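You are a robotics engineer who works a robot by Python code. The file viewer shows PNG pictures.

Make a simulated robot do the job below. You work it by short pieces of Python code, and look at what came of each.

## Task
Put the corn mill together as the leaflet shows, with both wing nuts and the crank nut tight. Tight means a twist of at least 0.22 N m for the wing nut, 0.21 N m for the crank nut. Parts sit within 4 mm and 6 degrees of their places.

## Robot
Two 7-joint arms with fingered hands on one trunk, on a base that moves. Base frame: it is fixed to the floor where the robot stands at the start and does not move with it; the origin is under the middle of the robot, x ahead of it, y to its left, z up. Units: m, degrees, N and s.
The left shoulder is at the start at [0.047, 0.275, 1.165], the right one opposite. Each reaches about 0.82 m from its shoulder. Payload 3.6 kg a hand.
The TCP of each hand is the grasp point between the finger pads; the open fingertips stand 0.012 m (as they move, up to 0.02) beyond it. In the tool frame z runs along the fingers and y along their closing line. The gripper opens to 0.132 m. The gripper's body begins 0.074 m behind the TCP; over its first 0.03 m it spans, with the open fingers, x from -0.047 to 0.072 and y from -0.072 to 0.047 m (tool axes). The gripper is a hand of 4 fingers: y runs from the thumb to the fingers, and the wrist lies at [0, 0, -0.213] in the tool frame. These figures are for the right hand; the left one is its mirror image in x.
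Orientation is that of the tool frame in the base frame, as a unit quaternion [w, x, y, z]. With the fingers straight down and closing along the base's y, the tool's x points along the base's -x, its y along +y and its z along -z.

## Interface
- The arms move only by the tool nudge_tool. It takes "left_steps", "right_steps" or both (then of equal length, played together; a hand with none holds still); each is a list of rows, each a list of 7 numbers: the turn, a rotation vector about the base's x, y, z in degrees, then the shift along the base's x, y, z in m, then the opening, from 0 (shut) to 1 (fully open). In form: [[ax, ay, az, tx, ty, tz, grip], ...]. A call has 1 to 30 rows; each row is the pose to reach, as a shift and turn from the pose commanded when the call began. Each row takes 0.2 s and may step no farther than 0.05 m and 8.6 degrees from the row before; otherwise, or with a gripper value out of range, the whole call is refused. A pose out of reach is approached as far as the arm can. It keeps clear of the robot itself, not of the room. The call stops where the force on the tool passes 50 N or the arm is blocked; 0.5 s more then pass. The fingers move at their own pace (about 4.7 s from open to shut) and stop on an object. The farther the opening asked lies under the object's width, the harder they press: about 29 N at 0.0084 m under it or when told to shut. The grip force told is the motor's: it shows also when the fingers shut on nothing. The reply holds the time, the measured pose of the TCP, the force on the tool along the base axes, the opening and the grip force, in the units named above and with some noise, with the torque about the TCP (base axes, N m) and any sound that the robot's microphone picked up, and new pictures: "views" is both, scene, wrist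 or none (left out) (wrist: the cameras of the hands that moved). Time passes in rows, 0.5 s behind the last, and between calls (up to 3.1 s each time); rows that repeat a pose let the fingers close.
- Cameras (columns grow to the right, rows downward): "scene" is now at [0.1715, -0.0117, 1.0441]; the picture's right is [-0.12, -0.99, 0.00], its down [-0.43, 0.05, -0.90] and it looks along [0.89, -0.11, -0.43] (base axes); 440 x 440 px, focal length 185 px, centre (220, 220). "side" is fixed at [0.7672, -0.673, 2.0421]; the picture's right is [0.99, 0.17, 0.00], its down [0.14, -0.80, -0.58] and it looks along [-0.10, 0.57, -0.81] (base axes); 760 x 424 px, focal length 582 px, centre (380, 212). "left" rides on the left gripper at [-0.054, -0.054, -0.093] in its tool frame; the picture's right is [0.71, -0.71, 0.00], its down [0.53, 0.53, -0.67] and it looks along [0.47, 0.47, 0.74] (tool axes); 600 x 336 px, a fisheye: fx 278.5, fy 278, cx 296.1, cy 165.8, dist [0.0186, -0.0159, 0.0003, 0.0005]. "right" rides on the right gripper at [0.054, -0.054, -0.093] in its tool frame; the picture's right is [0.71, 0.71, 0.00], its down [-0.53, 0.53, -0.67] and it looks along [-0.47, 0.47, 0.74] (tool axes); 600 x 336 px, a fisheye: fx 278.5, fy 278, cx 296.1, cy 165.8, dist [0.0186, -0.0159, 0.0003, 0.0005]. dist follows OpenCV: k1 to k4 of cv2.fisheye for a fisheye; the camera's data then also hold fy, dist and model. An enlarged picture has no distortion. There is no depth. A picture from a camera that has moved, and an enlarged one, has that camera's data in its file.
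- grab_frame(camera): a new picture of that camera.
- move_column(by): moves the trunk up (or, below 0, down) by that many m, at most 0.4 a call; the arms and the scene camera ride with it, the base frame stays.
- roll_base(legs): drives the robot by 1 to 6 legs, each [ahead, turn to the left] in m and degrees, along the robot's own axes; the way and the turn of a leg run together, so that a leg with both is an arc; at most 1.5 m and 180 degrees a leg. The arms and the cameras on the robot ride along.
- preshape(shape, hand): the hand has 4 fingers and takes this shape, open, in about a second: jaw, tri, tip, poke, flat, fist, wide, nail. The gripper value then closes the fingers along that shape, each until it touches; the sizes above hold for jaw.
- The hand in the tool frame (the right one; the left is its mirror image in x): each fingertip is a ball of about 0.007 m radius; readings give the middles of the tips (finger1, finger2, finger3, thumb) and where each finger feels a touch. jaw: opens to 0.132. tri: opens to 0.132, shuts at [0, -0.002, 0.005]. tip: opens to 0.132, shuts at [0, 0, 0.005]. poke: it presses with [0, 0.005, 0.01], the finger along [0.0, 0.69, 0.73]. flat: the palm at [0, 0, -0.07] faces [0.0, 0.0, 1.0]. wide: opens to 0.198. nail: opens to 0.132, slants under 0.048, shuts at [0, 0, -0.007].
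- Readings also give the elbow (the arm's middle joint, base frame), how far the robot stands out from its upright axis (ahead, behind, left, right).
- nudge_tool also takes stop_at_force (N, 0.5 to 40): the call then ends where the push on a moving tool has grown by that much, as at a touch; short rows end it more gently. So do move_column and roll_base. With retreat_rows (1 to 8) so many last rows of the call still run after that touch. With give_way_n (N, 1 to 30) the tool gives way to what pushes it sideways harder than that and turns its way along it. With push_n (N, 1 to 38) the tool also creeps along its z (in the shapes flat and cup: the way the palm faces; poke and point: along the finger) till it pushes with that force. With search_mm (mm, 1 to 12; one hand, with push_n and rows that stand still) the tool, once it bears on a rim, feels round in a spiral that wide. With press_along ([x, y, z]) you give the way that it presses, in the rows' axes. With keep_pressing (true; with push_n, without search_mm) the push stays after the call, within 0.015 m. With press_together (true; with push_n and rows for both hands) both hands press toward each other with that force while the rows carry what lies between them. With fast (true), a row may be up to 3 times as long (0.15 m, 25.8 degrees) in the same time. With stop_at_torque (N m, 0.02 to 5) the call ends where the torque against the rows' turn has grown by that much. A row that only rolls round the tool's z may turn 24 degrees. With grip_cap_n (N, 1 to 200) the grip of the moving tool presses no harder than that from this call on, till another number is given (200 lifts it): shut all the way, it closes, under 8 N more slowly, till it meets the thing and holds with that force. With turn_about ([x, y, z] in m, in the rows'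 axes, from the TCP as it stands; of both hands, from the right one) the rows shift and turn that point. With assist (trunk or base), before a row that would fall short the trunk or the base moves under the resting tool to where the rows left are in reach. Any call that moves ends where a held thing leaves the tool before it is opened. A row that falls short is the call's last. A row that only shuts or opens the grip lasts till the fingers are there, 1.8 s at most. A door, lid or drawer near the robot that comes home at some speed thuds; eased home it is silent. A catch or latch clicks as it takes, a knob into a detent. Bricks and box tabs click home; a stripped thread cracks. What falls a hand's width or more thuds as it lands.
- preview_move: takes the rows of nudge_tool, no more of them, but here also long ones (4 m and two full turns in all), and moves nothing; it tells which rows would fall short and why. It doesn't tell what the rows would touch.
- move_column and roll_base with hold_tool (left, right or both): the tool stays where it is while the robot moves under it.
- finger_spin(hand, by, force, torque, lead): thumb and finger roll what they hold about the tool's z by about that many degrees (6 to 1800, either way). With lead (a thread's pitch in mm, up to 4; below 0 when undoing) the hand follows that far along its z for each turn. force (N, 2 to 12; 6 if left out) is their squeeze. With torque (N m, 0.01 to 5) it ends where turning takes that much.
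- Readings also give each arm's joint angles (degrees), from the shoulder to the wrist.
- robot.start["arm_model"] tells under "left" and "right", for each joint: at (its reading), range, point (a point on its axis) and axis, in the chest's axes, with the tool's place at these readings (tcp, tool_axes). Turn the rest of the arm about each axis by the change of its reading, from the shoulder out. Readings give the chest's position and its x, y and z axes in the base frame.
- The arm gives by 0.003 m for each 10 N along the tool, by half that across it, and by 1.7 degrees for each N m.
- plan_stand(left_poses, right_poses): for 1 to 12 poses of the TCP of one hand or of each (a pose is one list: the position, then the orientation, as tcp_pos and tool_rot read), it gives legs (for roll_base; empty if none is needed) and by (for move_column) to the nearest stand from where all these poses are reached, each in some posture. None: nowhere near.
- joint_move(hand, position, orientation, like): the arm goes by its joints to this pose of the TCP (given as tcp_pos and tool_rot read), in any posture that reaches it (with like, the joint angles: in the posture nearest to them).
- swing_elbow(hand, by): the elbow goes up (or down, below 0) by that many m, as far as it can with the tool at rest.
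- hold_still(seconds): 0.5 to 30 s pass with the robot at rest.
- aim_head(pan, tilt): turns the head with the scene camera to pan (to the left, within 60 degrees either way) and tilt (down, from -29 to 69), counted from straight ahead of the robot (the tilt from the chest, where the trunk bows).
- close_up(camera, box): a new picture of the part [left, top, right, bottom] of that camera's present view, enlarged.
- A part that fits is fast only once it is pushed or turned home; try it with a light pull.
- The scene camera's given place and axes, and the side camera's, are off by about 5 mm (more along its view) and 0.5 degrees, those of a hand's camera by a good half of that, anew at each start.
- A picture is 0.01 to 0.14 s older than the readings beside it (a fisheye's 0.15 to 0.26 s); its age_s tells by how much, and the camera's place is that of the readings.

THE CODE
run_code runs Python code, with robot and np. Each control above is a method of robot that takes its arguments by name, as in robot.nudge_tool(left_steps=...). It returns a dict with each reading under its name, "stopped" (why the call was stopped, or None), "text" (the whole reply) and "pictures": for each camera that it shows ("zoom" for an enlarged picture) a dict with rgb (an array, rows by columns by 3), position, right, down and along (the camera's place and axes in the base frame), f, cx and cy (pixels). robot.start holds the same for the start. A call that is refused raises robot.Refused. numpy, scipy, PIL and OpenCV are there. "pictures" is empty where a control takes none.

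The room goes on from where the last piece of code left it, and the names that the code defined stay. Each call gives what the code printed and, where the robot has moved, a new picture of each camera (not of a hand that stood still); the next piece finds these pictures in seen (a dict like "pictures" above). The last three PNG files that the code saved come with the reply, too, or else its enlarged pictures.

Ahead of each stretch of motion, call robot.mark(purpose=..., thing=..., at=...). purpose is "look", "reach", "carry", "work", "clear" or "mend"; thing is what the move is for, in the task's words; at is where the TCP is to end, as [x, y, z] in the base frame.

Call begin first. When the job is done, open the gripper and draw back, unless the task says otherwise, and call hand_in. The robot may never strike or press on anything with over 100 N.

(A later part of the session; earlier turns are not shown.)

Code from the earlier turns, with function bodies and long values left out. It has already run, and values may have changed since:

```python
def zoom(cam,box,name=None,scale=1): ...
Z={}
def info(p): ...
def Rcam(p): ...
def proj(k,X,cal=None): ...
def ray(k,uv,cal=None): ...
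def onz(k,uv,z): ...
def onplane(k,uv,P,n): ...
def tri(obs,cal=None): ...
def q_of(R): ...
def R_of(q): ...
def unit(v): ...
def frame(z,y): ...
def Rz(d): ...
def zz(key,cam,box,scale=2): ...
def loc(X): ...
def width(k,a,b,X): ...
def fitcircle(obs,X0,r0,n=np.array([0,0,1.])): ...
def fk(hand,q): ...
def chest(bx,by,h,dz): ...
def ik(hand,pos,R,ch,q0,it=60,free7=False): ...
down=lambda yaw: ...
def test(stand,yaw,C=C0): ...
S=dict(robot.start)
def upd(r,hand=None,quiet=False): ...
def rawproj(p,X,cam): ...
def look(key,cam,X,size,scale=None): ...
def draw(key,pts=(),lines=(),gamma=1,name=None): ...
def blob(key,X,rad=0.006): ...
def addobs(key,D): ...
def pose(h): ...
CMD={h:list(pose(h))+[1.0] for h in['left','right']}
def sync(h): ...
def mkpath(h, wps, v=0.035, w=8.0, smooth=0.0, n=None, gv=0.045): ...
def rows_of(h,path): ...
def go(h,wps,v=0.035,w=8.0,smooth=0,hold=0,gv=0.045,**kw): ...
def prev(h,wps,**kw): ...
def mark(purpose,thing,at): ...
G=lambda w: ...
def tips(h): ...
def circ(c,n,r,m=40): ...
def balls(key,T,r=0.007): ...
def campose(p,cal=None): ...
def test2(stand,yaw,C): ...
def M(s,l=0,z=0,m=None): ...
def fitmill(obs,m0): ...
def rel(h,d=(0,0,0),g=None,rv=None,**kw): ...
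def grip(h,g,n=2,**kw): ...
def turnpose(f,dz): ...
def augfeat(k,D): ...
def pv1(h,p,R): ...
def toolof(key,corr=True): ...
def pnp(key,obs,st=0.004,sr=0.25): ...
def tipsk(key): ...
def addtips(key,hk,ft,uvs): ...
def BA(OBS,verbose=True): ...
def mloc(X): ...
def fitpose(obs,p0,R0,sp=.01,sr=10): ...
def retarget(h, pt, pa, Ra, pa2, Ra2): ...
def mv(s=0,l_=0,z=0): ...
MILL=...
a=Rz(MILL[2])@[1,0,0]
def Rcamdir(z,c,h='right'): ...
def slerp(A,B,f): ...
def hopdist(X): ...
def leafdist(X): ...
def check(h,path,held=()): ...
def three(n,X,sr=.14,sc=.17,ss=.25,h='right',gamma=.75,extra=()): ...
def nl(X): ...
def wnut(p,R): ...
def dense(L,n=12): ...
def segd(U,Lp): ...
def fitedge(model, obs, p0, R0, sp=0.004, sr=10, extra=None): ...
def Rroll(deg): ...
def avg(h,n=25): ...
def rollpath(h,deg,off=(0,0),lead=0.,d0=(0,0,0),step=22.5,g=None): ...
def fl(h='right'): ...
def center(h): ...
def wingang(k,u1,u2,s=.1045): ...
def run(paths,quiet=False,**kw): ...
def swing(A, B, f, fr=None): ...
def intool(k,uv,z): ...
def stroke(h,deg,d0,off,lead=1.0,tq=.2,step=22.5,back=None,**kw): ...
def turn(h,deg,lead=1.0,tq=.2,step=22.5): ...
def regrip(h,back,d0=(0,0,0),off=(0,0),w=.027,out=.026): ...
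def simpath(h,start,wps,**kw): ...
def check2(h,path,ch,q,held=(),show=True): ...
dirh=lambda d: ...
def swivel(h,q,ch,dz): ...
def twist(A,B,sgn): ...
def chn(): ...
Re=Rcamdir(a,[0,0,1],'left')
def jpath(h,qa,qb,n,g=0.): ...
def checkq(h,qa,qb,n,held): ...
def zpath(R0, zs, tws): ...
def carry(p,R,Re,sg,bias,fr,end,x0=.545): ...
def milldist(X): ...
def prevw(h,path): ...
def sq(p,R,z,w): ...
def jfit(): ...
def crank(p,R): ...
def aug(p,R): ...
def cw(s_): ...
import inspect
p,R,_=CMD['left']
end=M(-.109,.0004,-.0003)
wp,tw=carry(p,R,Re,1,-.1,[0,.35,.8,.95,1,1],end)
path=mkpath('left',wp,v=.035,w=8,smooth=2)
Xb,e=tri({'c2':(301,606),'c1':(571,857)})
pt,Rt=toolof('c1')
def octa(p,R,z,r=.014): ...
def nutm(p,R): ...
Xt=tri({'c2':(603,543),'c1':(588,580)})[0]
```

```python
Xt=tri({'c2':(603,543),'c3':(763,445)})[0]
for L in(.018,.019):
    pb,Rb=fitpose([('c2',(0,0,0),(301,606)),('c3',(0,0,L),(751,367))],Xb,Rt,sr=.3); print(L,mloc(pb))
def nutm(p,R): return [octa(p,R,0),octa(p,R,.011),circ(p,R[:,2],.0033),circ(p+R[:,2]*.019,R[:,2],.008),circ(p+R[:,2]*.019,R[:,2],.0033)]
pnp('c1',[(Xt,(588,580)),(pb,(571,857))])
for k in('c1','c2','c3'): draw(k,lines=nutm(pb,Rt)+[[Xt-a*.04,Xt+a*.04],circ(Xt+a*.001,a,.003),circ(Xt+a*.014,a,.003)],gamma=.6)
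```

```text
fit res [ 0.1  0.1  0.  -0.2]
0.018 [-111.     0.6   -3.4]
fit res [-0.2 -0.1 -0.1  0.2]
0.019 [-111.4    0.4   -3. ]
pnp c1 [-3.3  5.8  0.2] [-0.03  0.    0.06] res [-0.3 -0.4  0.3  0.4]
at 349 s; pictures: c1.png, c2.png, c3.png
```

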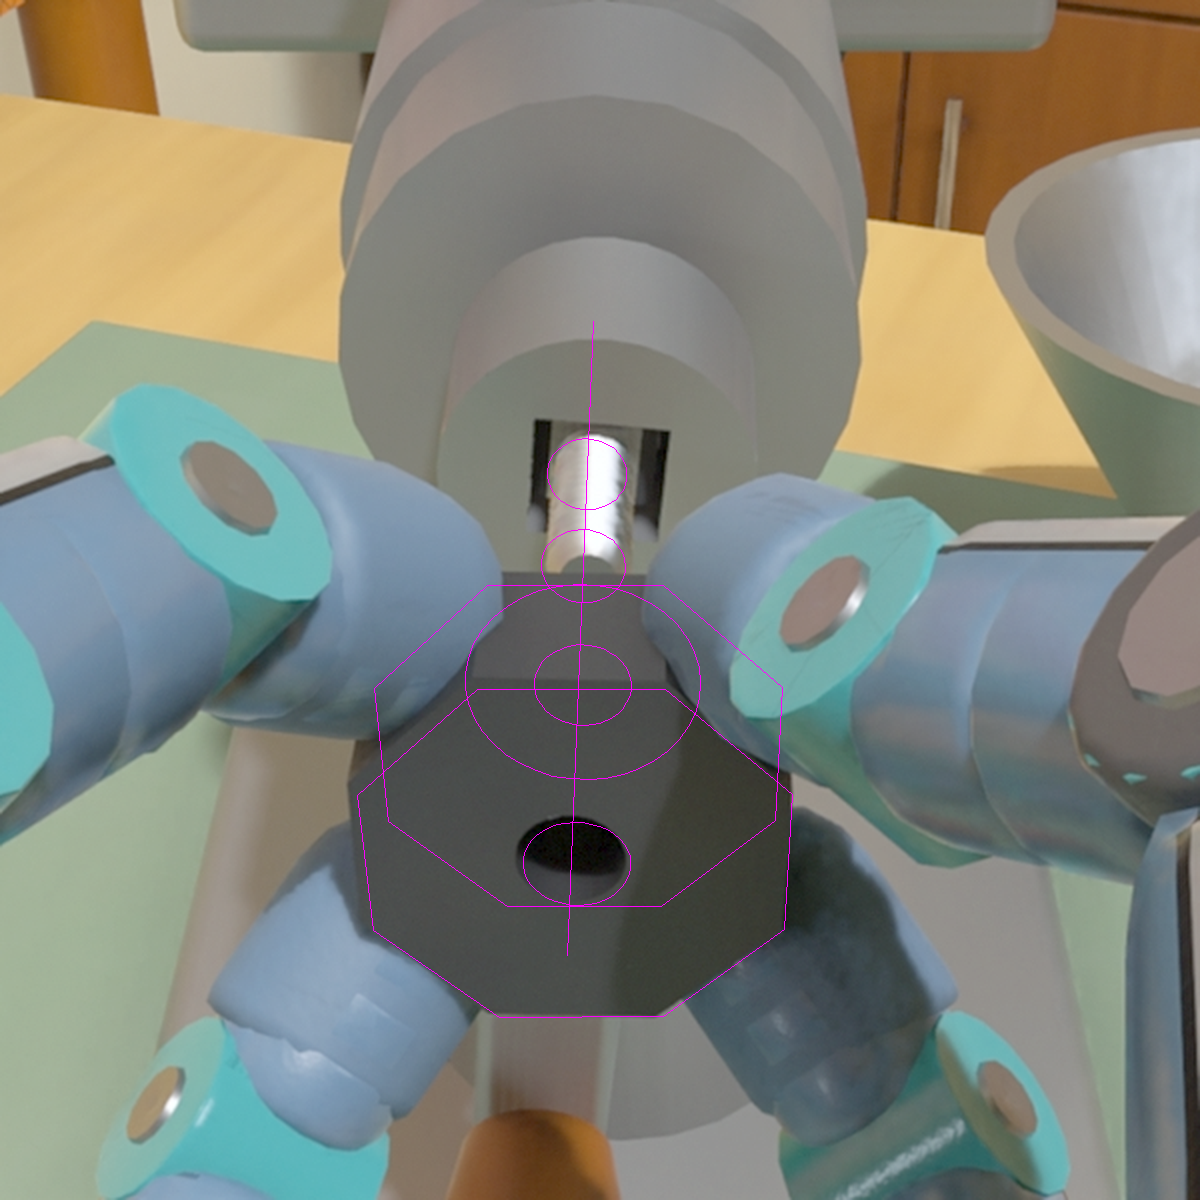

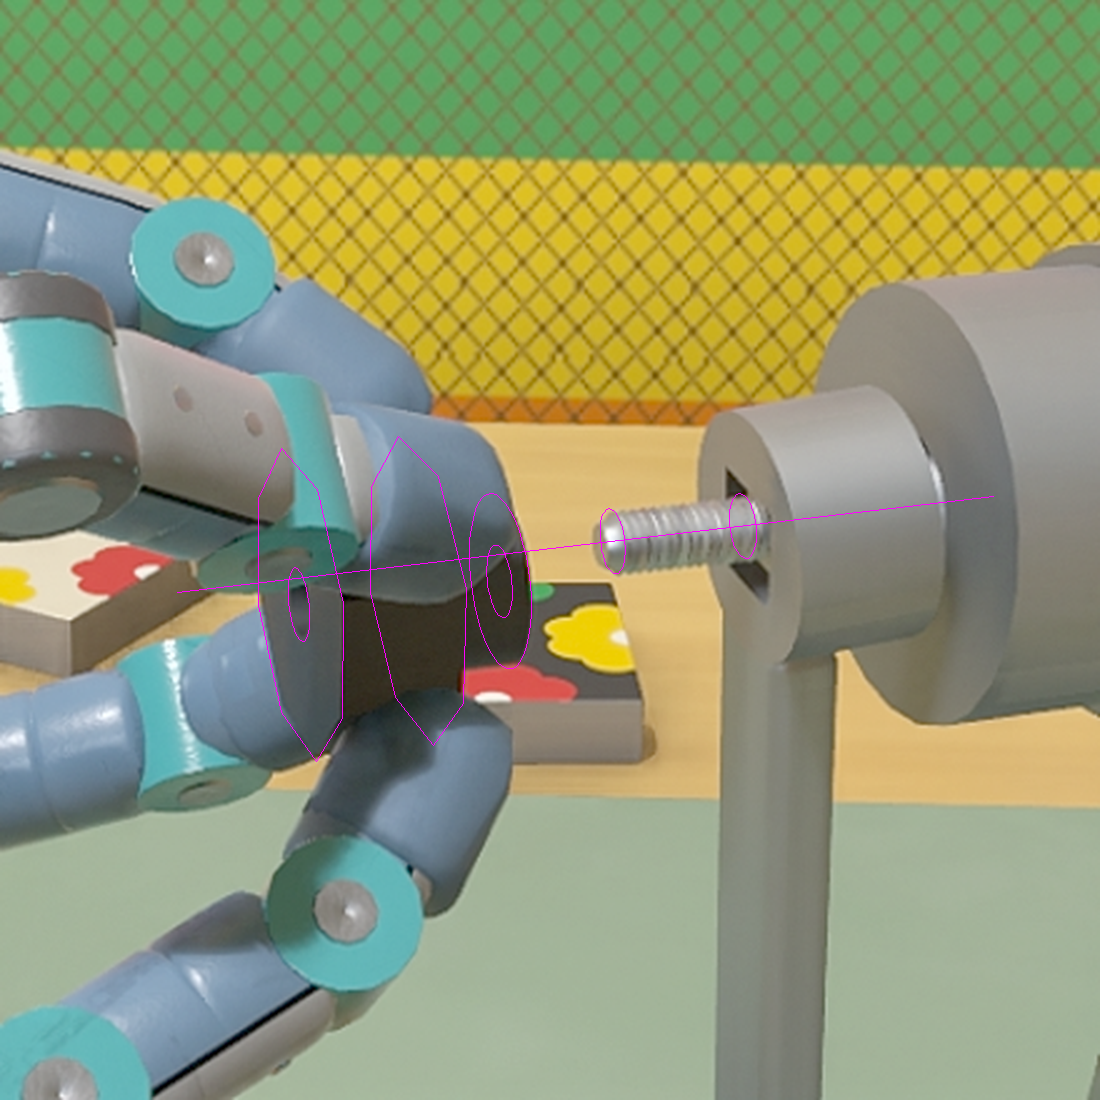

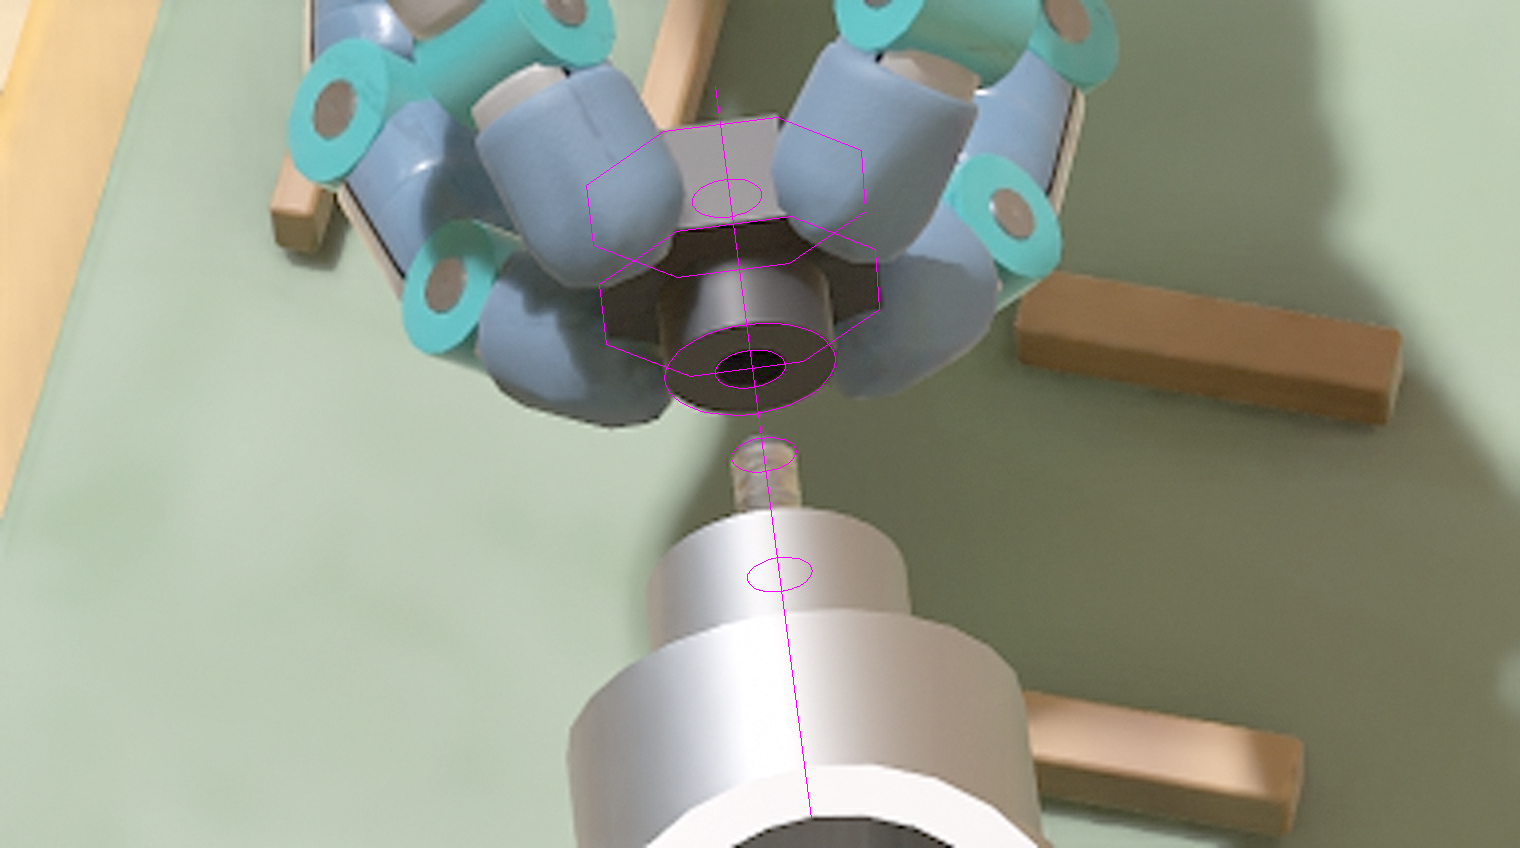

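```python
p,R,_=CMD['left']; P0N=p.copy()
mark('carry','crank nut',p+mv(22,0,2.5))
path=[(p+mv(s,0.0,min(2.5,s*.5)),R,0) for s in(3,6,8,10,12,14,16,18,19.5,21,22.5,24)]
r=run({'left':path},stop_at_force=3); fl('left'); print(mloc(CMD['left'][0])-mloc(P0N))
k=look('c2','scene',M(-.078,0,0),.1)
k=look('c3','side',M(-.075,0,0),.14)
k=look('c1','left',M(-.075,0,0),.075)
```

```text
left joints allow a turn about the tool's z of: [160.0, -270.0] | stopped in row 6 (left hand): the force on the tool changed by as much as was asked; the commanded pose now lies on the row's line, as far along as the tool got
left pos [0.5758, -0.0204, 0.9536] rot [0.368, 0.165, 0.69, -0.601] F [-0.4, -0.4, -0.2] T [0.04, 0.0, 0.0] w 0.0205 gf 28.7 q [22.1, 46.3, -44.9, 123.6, -136.3, 8.5, -41.5] elbow [0.4018, 0.4515, 0.9364] {'left_touch': [[-0.0127, -0.0006, 0.005], [0.0003, 0.0144, 0.0046], [0.0125, 0.0004, 0.0052], [-0.0007, -0.0121, 0.0046]], "left joints allow a turn about the tool's z of": [160.0, -270.0]}
STOPPED: stopped in row 6 (left hand): the force on the tool changed by as much as was asked; the commanded pose now lies on the row's line, as far along as the tool got
F(s,l,z) [ 0.3 -0.5 -0.2] T [0.01 0.04 0.  ] tips [[-0.0166, 0.0002, 0.005], [0.0002, 0.0169, 0.0054], [0.016, 0.0004, 0.0049], [-0.0001, -0.0146, 0.0041]]
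[11.3 -1.2  3.8]
at 351 s; pictures: scene, left, side, c2.png, c3.png, c1.png
```

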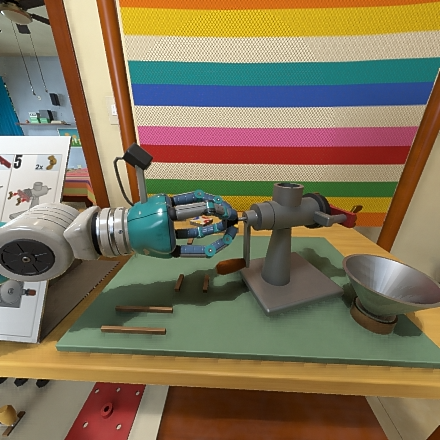

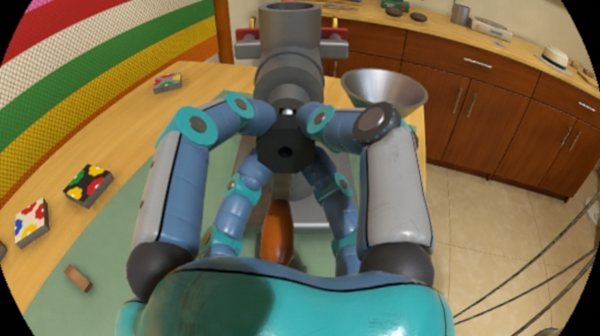

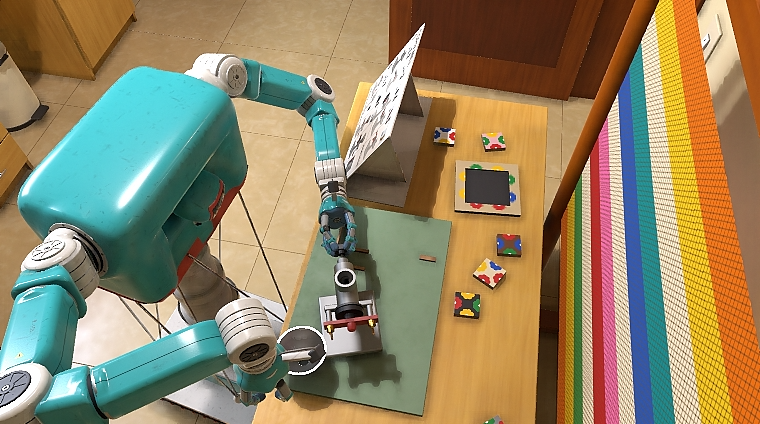

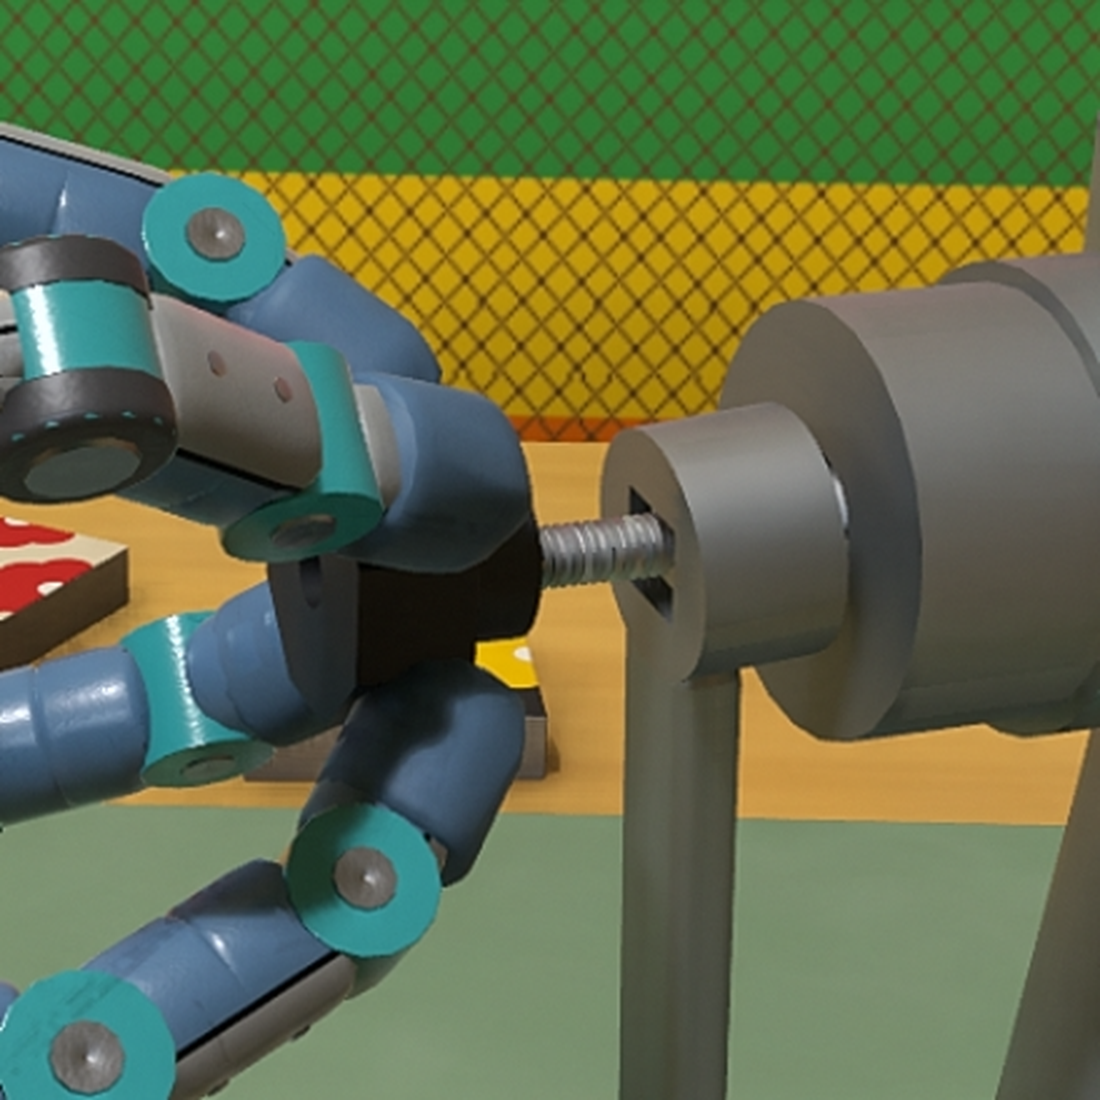

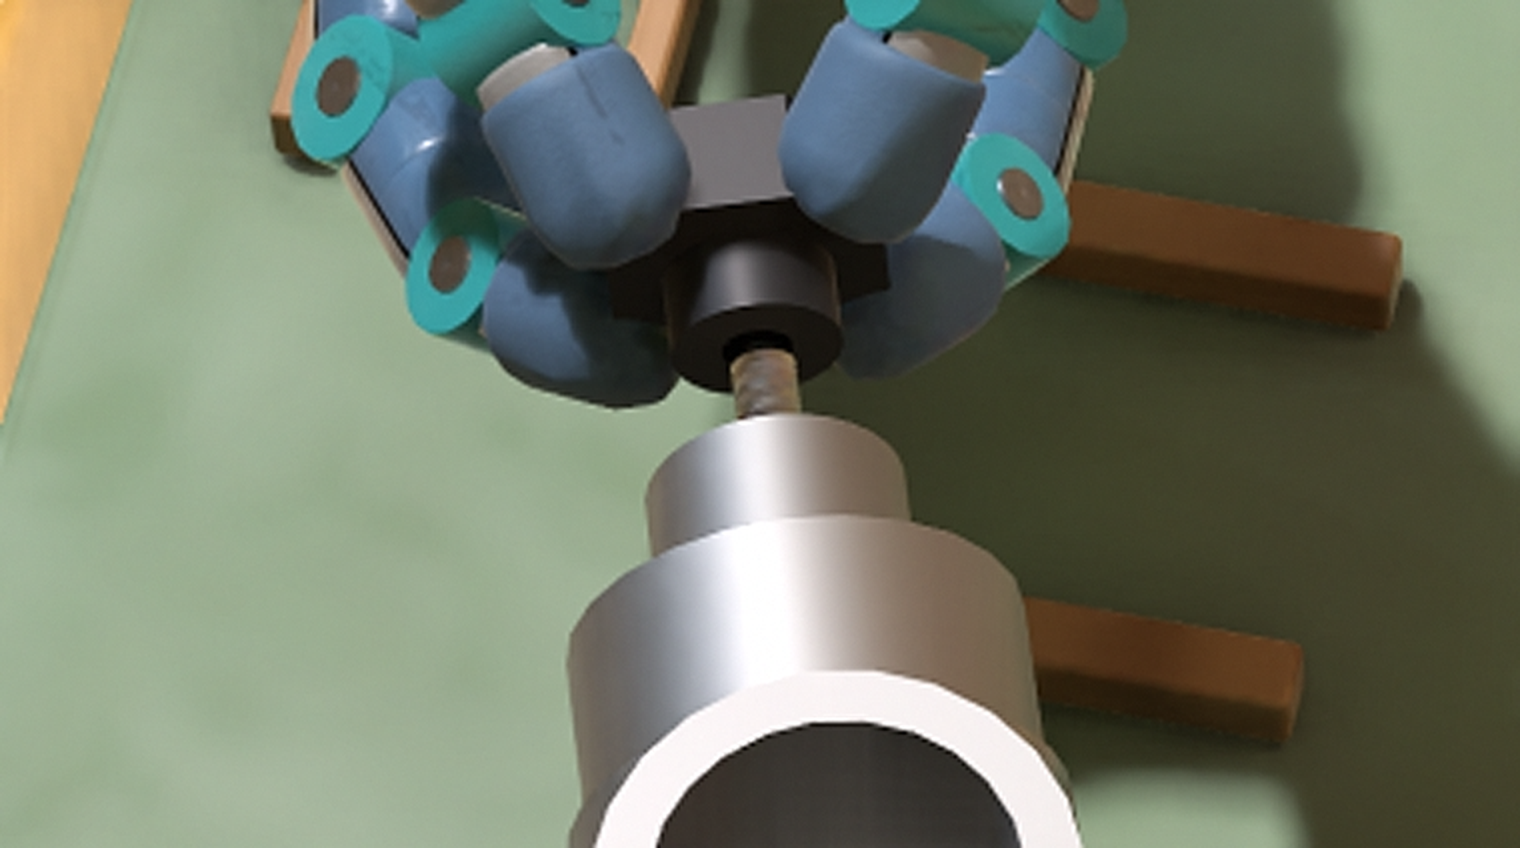

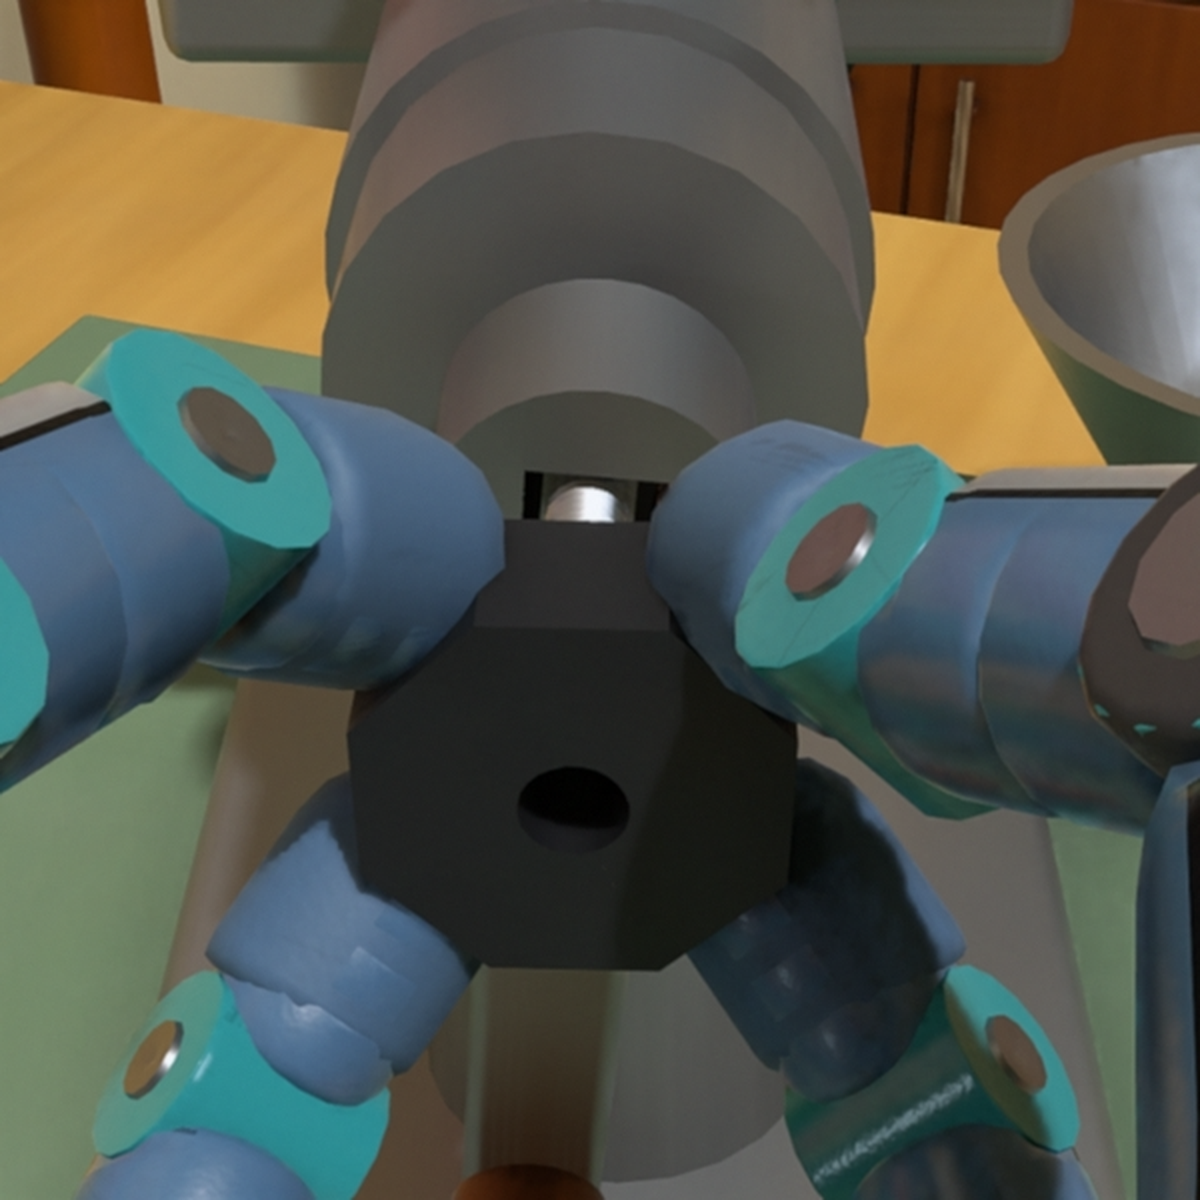

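```python
pb,Rb=fitpose([('c2',(0,0,0),(311,575)),('c3',(0,0,.019),(758,349)),('c3',(0,0,0),(734,179))],Xb,Rt,sr=.3); print(mloc(pb))
k=look('c3','side',M(-.082,0,0),.06)
for k in('c2','c3'): draw(k,lines=nutm(pb,Rt)+[[Xt-a*.04,Xt+a*.04],circ(Xt+a*.001,a,.003),circ(Xt+a*.014,a,.003)],gamma=.6)
draw('c3',gamma=.5,name='c4.png')
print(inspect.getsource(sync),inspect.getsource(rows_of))
```

```text
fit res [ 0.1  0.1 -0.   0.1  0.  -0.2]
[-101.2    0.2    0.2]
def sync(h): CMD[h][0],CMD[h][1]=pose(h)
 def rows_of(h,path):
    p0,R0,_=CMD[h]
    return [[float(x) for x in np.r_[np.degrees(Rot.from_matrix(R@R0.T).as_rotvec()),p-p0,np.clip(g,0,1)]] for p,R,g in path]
at 351 s; pictures: c2.png, c3.png, c4.png
```

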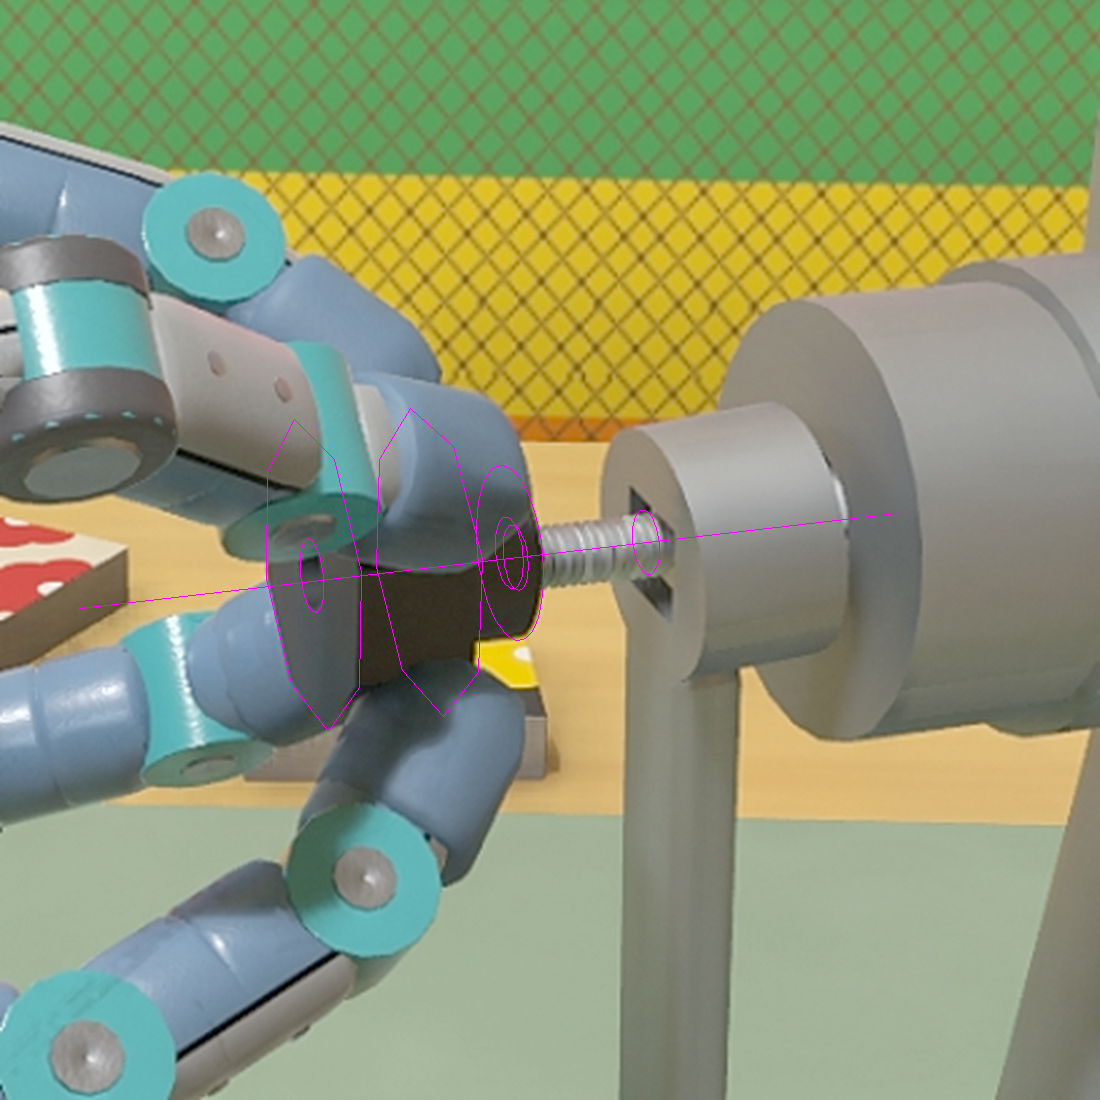

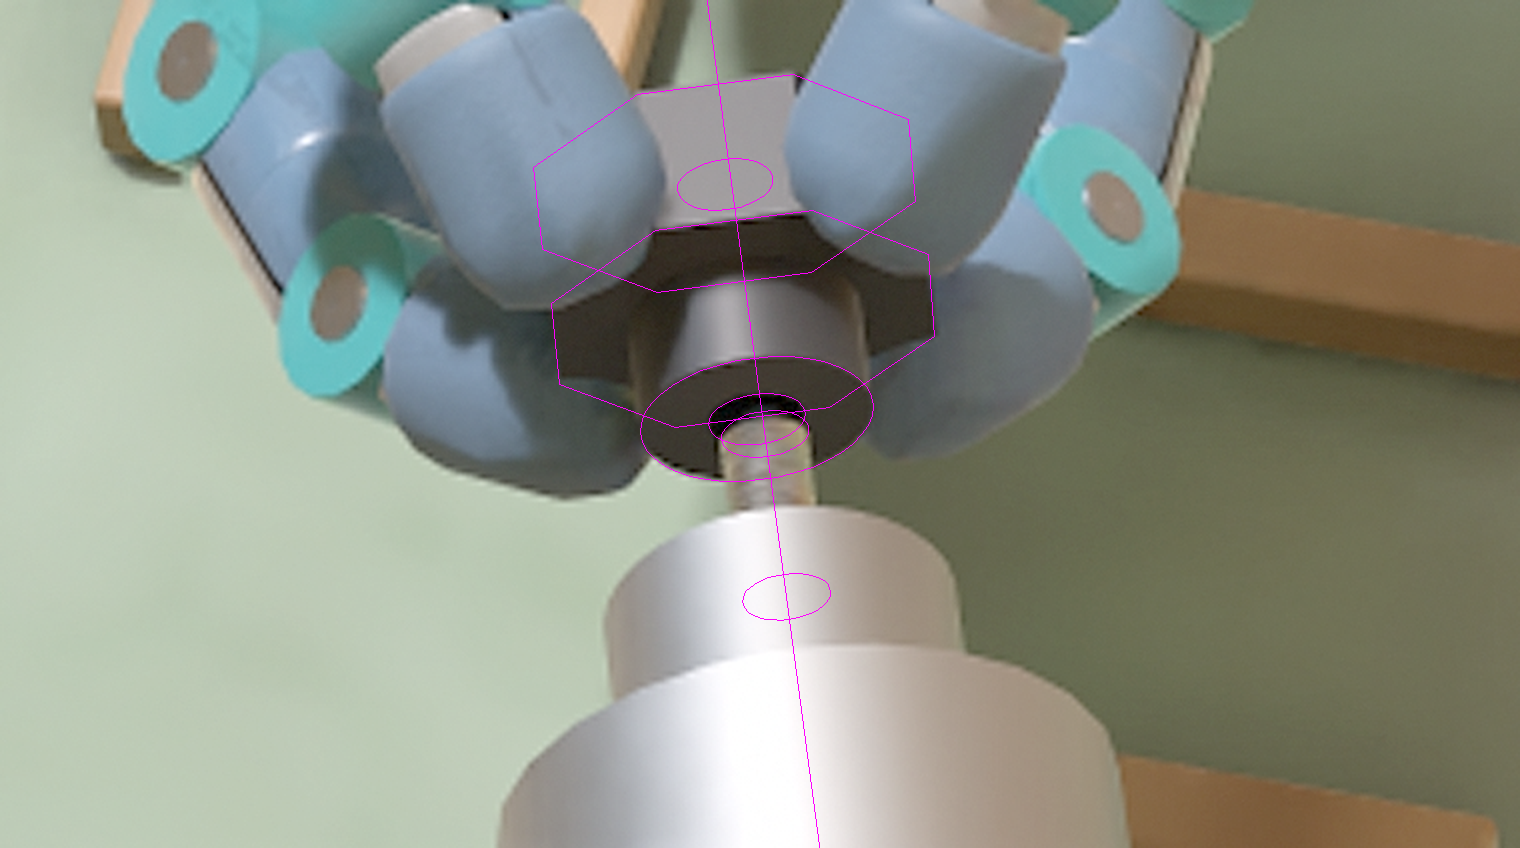

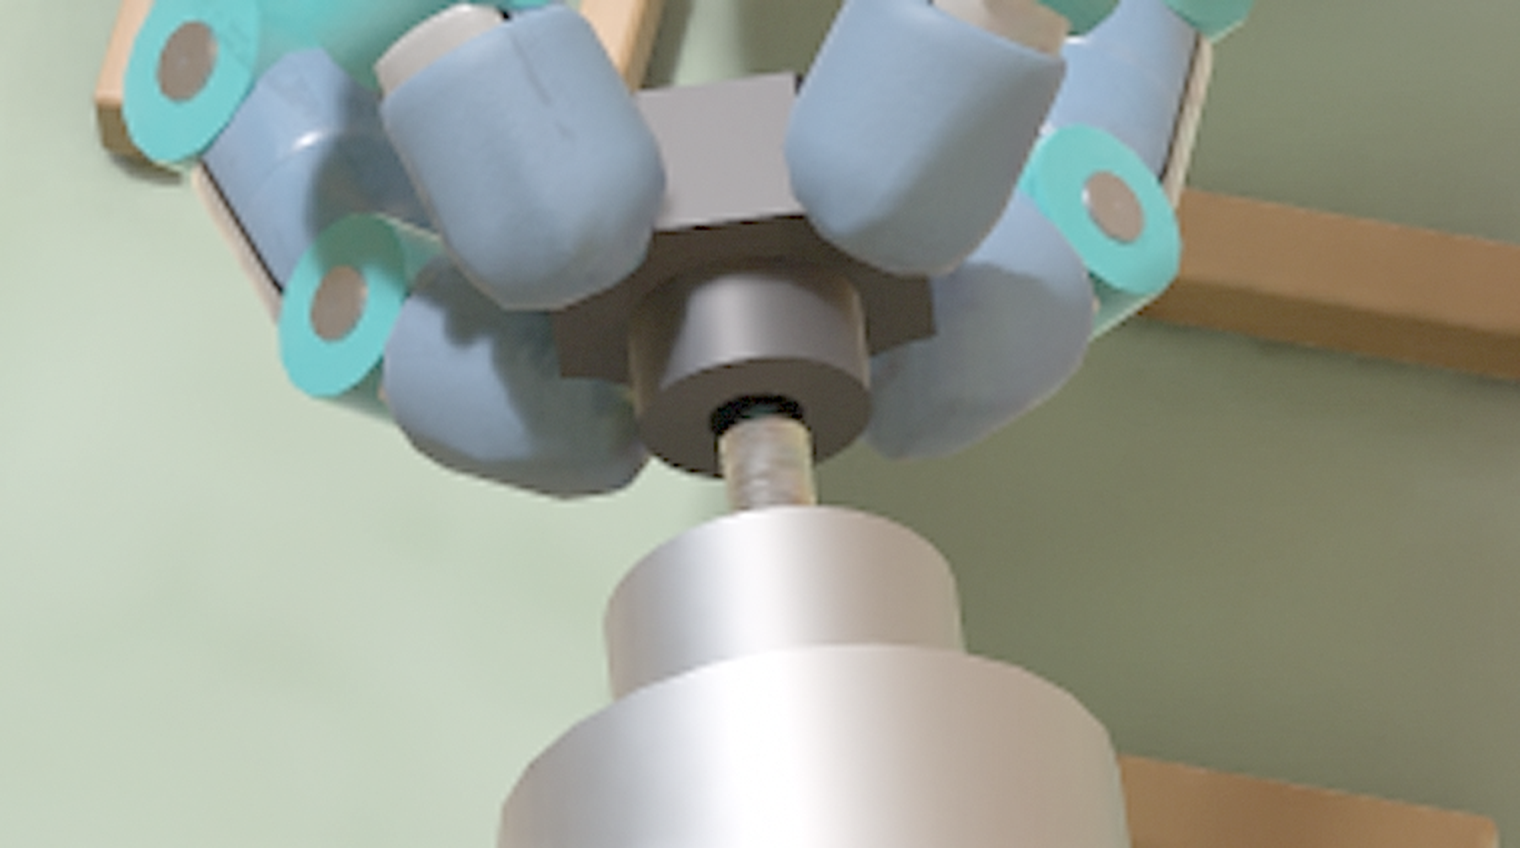

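```python
p,R,_=CMD['left']; P1N=p.copy()
path=[(p+mv(s,0.45,-.8),R,0) for s in(0,1,2,3.5,5,6.5,8,9,10,11,12,13,14)]
r=run({'left':path},stop_at_force=3.5); fl('left'); print(mloc(CMD['left'][0])-mloc(P1N))
k=look('c2','scene',M(-.078,0,0),.1)
k=look('c3','side',M(-.082,0,0),.06)
```

```text
left joints allow a turn about the tool's z of: [160.0, -270.0] | stopped in row 13 (left hand): the force on the tool changed by as much as was asked; the commanded pose now lies on the row's line, as far along as the tool got
left pos [0.5795, -0.0306, 0.9517] rot [0.368, 0.165, 0.689, -0.602] F [-0.9, 1.4, 0.0] T [-0.02, -0.04, -0.02] w 0.0204 gf 28.9 q [23.2, 44.2, -45.3, 122.0, -136.5, 9.1, -42.0] elbow [0.4074, 0.4376, 0.9329] {'left_touch': [[-0.0131, 0.0001, 0.0052], [0.0001, 0.014, 0.0053], [0.0128, 0.0, 0.0043], [0.0, -0.0124, 0.0053]], "left joints allow a turn about the tool's z of": [160.0, -270.0]}
STOPPED: stopped in row 13 (left hand): the force on the tool changed by as much as was asked; the commanded pose now lies on the row's line, as far along as the tool got
F(s,l,z) [-1.6 -0.4  0. ] T [ 0.03 -0.03 -0.02] tips [[-0.0166, 0.0002, 0.005], [0.0002, 0.0169, 0.0054], [0.016, 0.0004, 0.0049], [0.0009, -0.0158, 0.0048]]
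[10.9  0.3 -1.9]
at 354 s; pictures: scene, left, side, c2.png, c3.png
```

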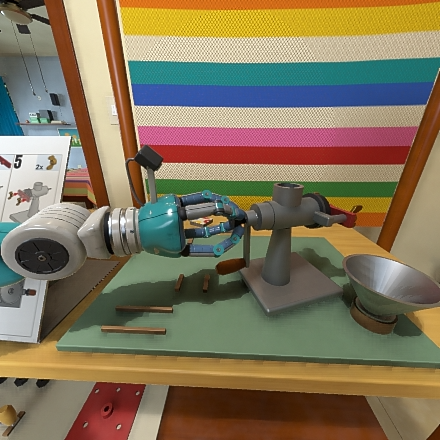

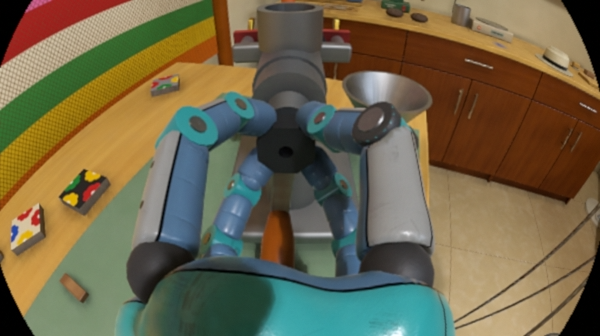

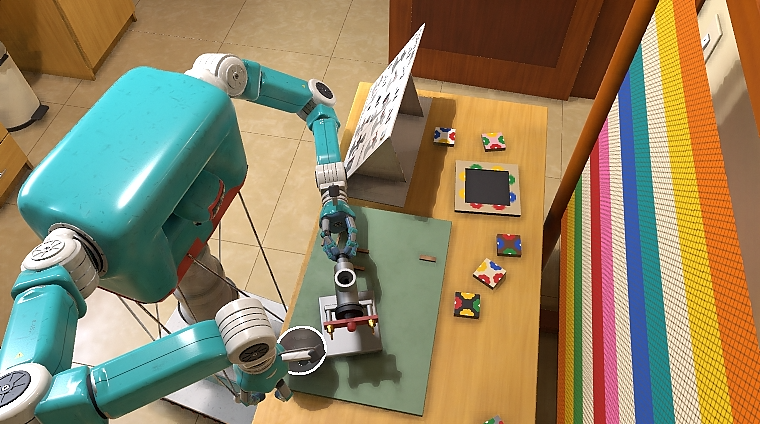

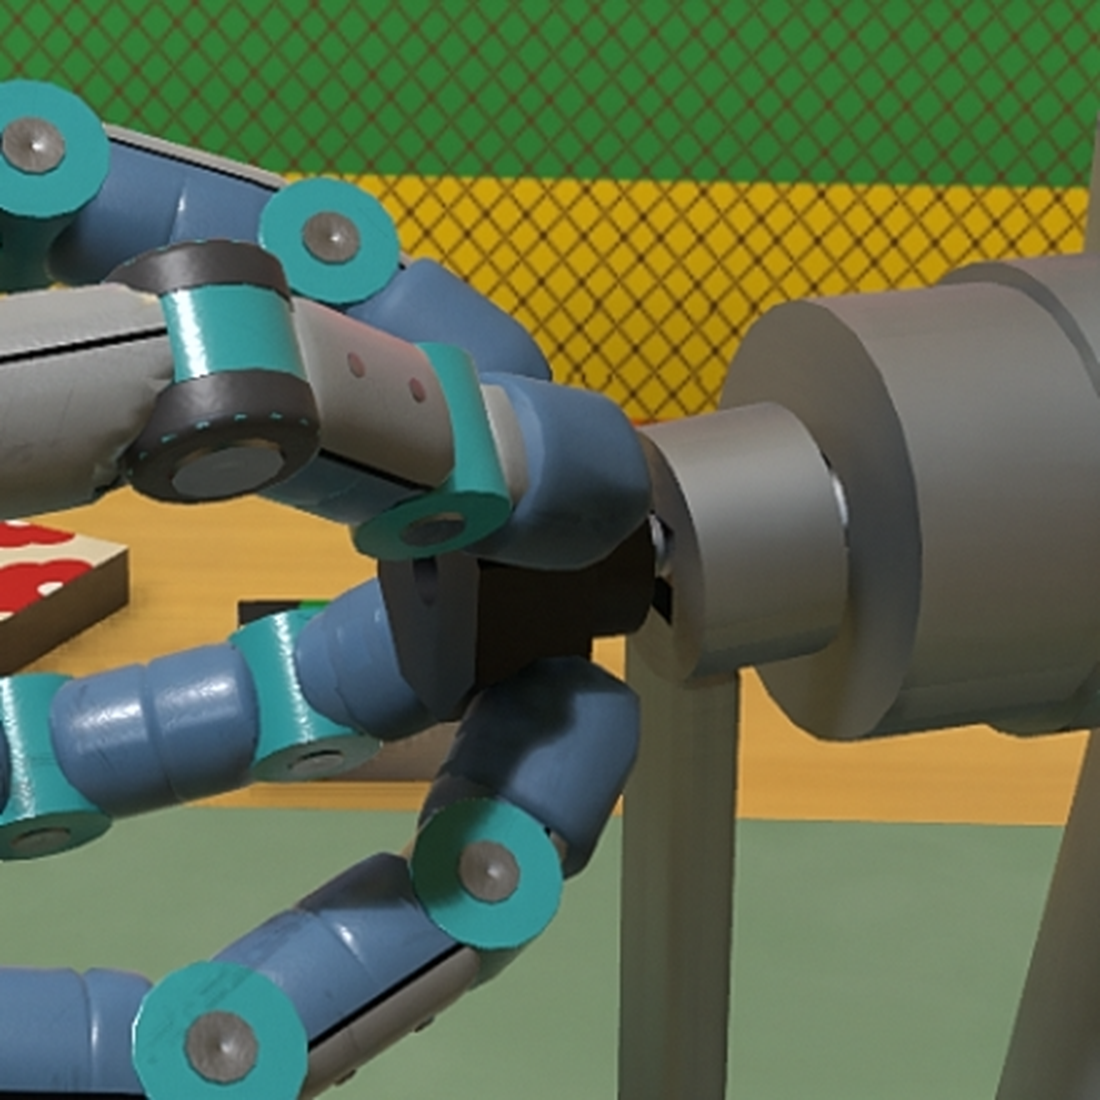

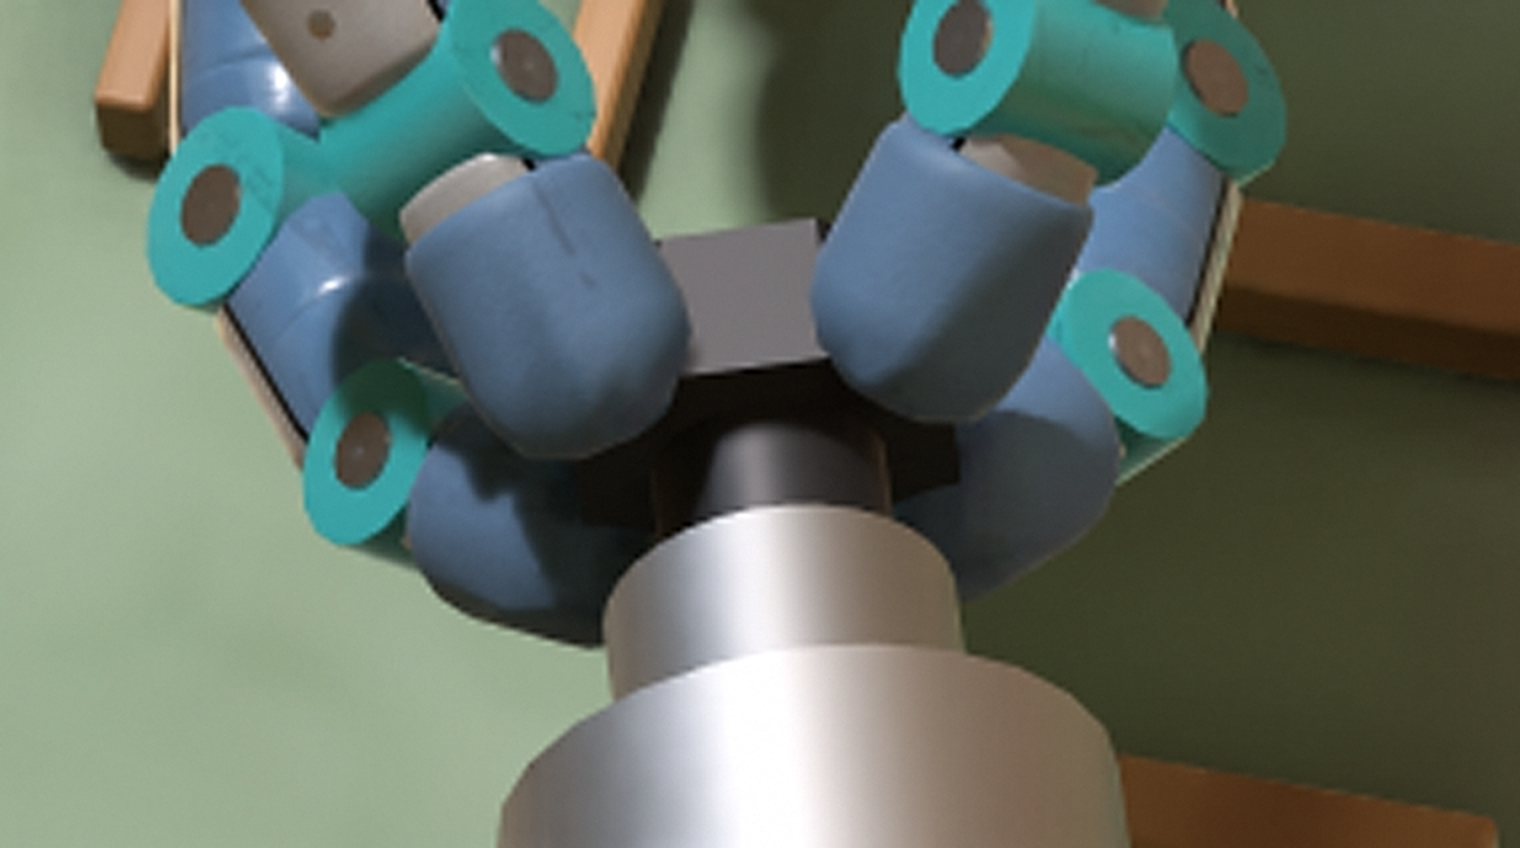

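```python
Z['n_a']=Z['c2']; Z['n_as']=Z['c3']
mark('work','crank nut',CMD['left'][0]+a*.004)
path=rollpath('left',145,off=(-.1,.6),lead=1.0,d0=a*.0001)
if prevw('left',path):
    r=run({'left':path},stop_at_torque=.2); fl('left')
k=look('c2','scene',M(-.078,0,0),.1)
k=look('c3','side',M(-.082,0,0),.06)
```

```text
every row is in reach
left joints allow a turn about the tool's z of: [10.0, -350.0]
left pos [0.5806, -0.031, 0.9512] rot [0.686, 0.706, 0.048, 0.172] F [-1.4, 0.0, -1.5] T [0.0, 0.02, -0.04] w 0.0204 gf 28.7 q [26.5, 47.1, -49.9, 121.8, -165.1, 6.0, -156.6] elbow [0.4188, 0.4453, 0.9469] {'left_touch': [[-0.0122, -0.0005, 0.0053], [-0.0001, 0.0135, 0.0051], [0.0136, 0.0006, 0.005], [-0.0003, -0.0121, 0.005]], "left joints allow a turn about the tool's z of": [10.0, -350.0]}
F(s,l,z) [-0.4 -1.3 -1.5] T [-0.02  0.01 -0.04] tips [[-0.0166, 0.0002, 0.005], [0.0002, 0.0169, 0.0054], [0.016, 0.0004, 0.0049], [0.0009, -0.0158, 0.0048]]
at 356 s; pictures: scene, left, side, c2.png, c3.png
```

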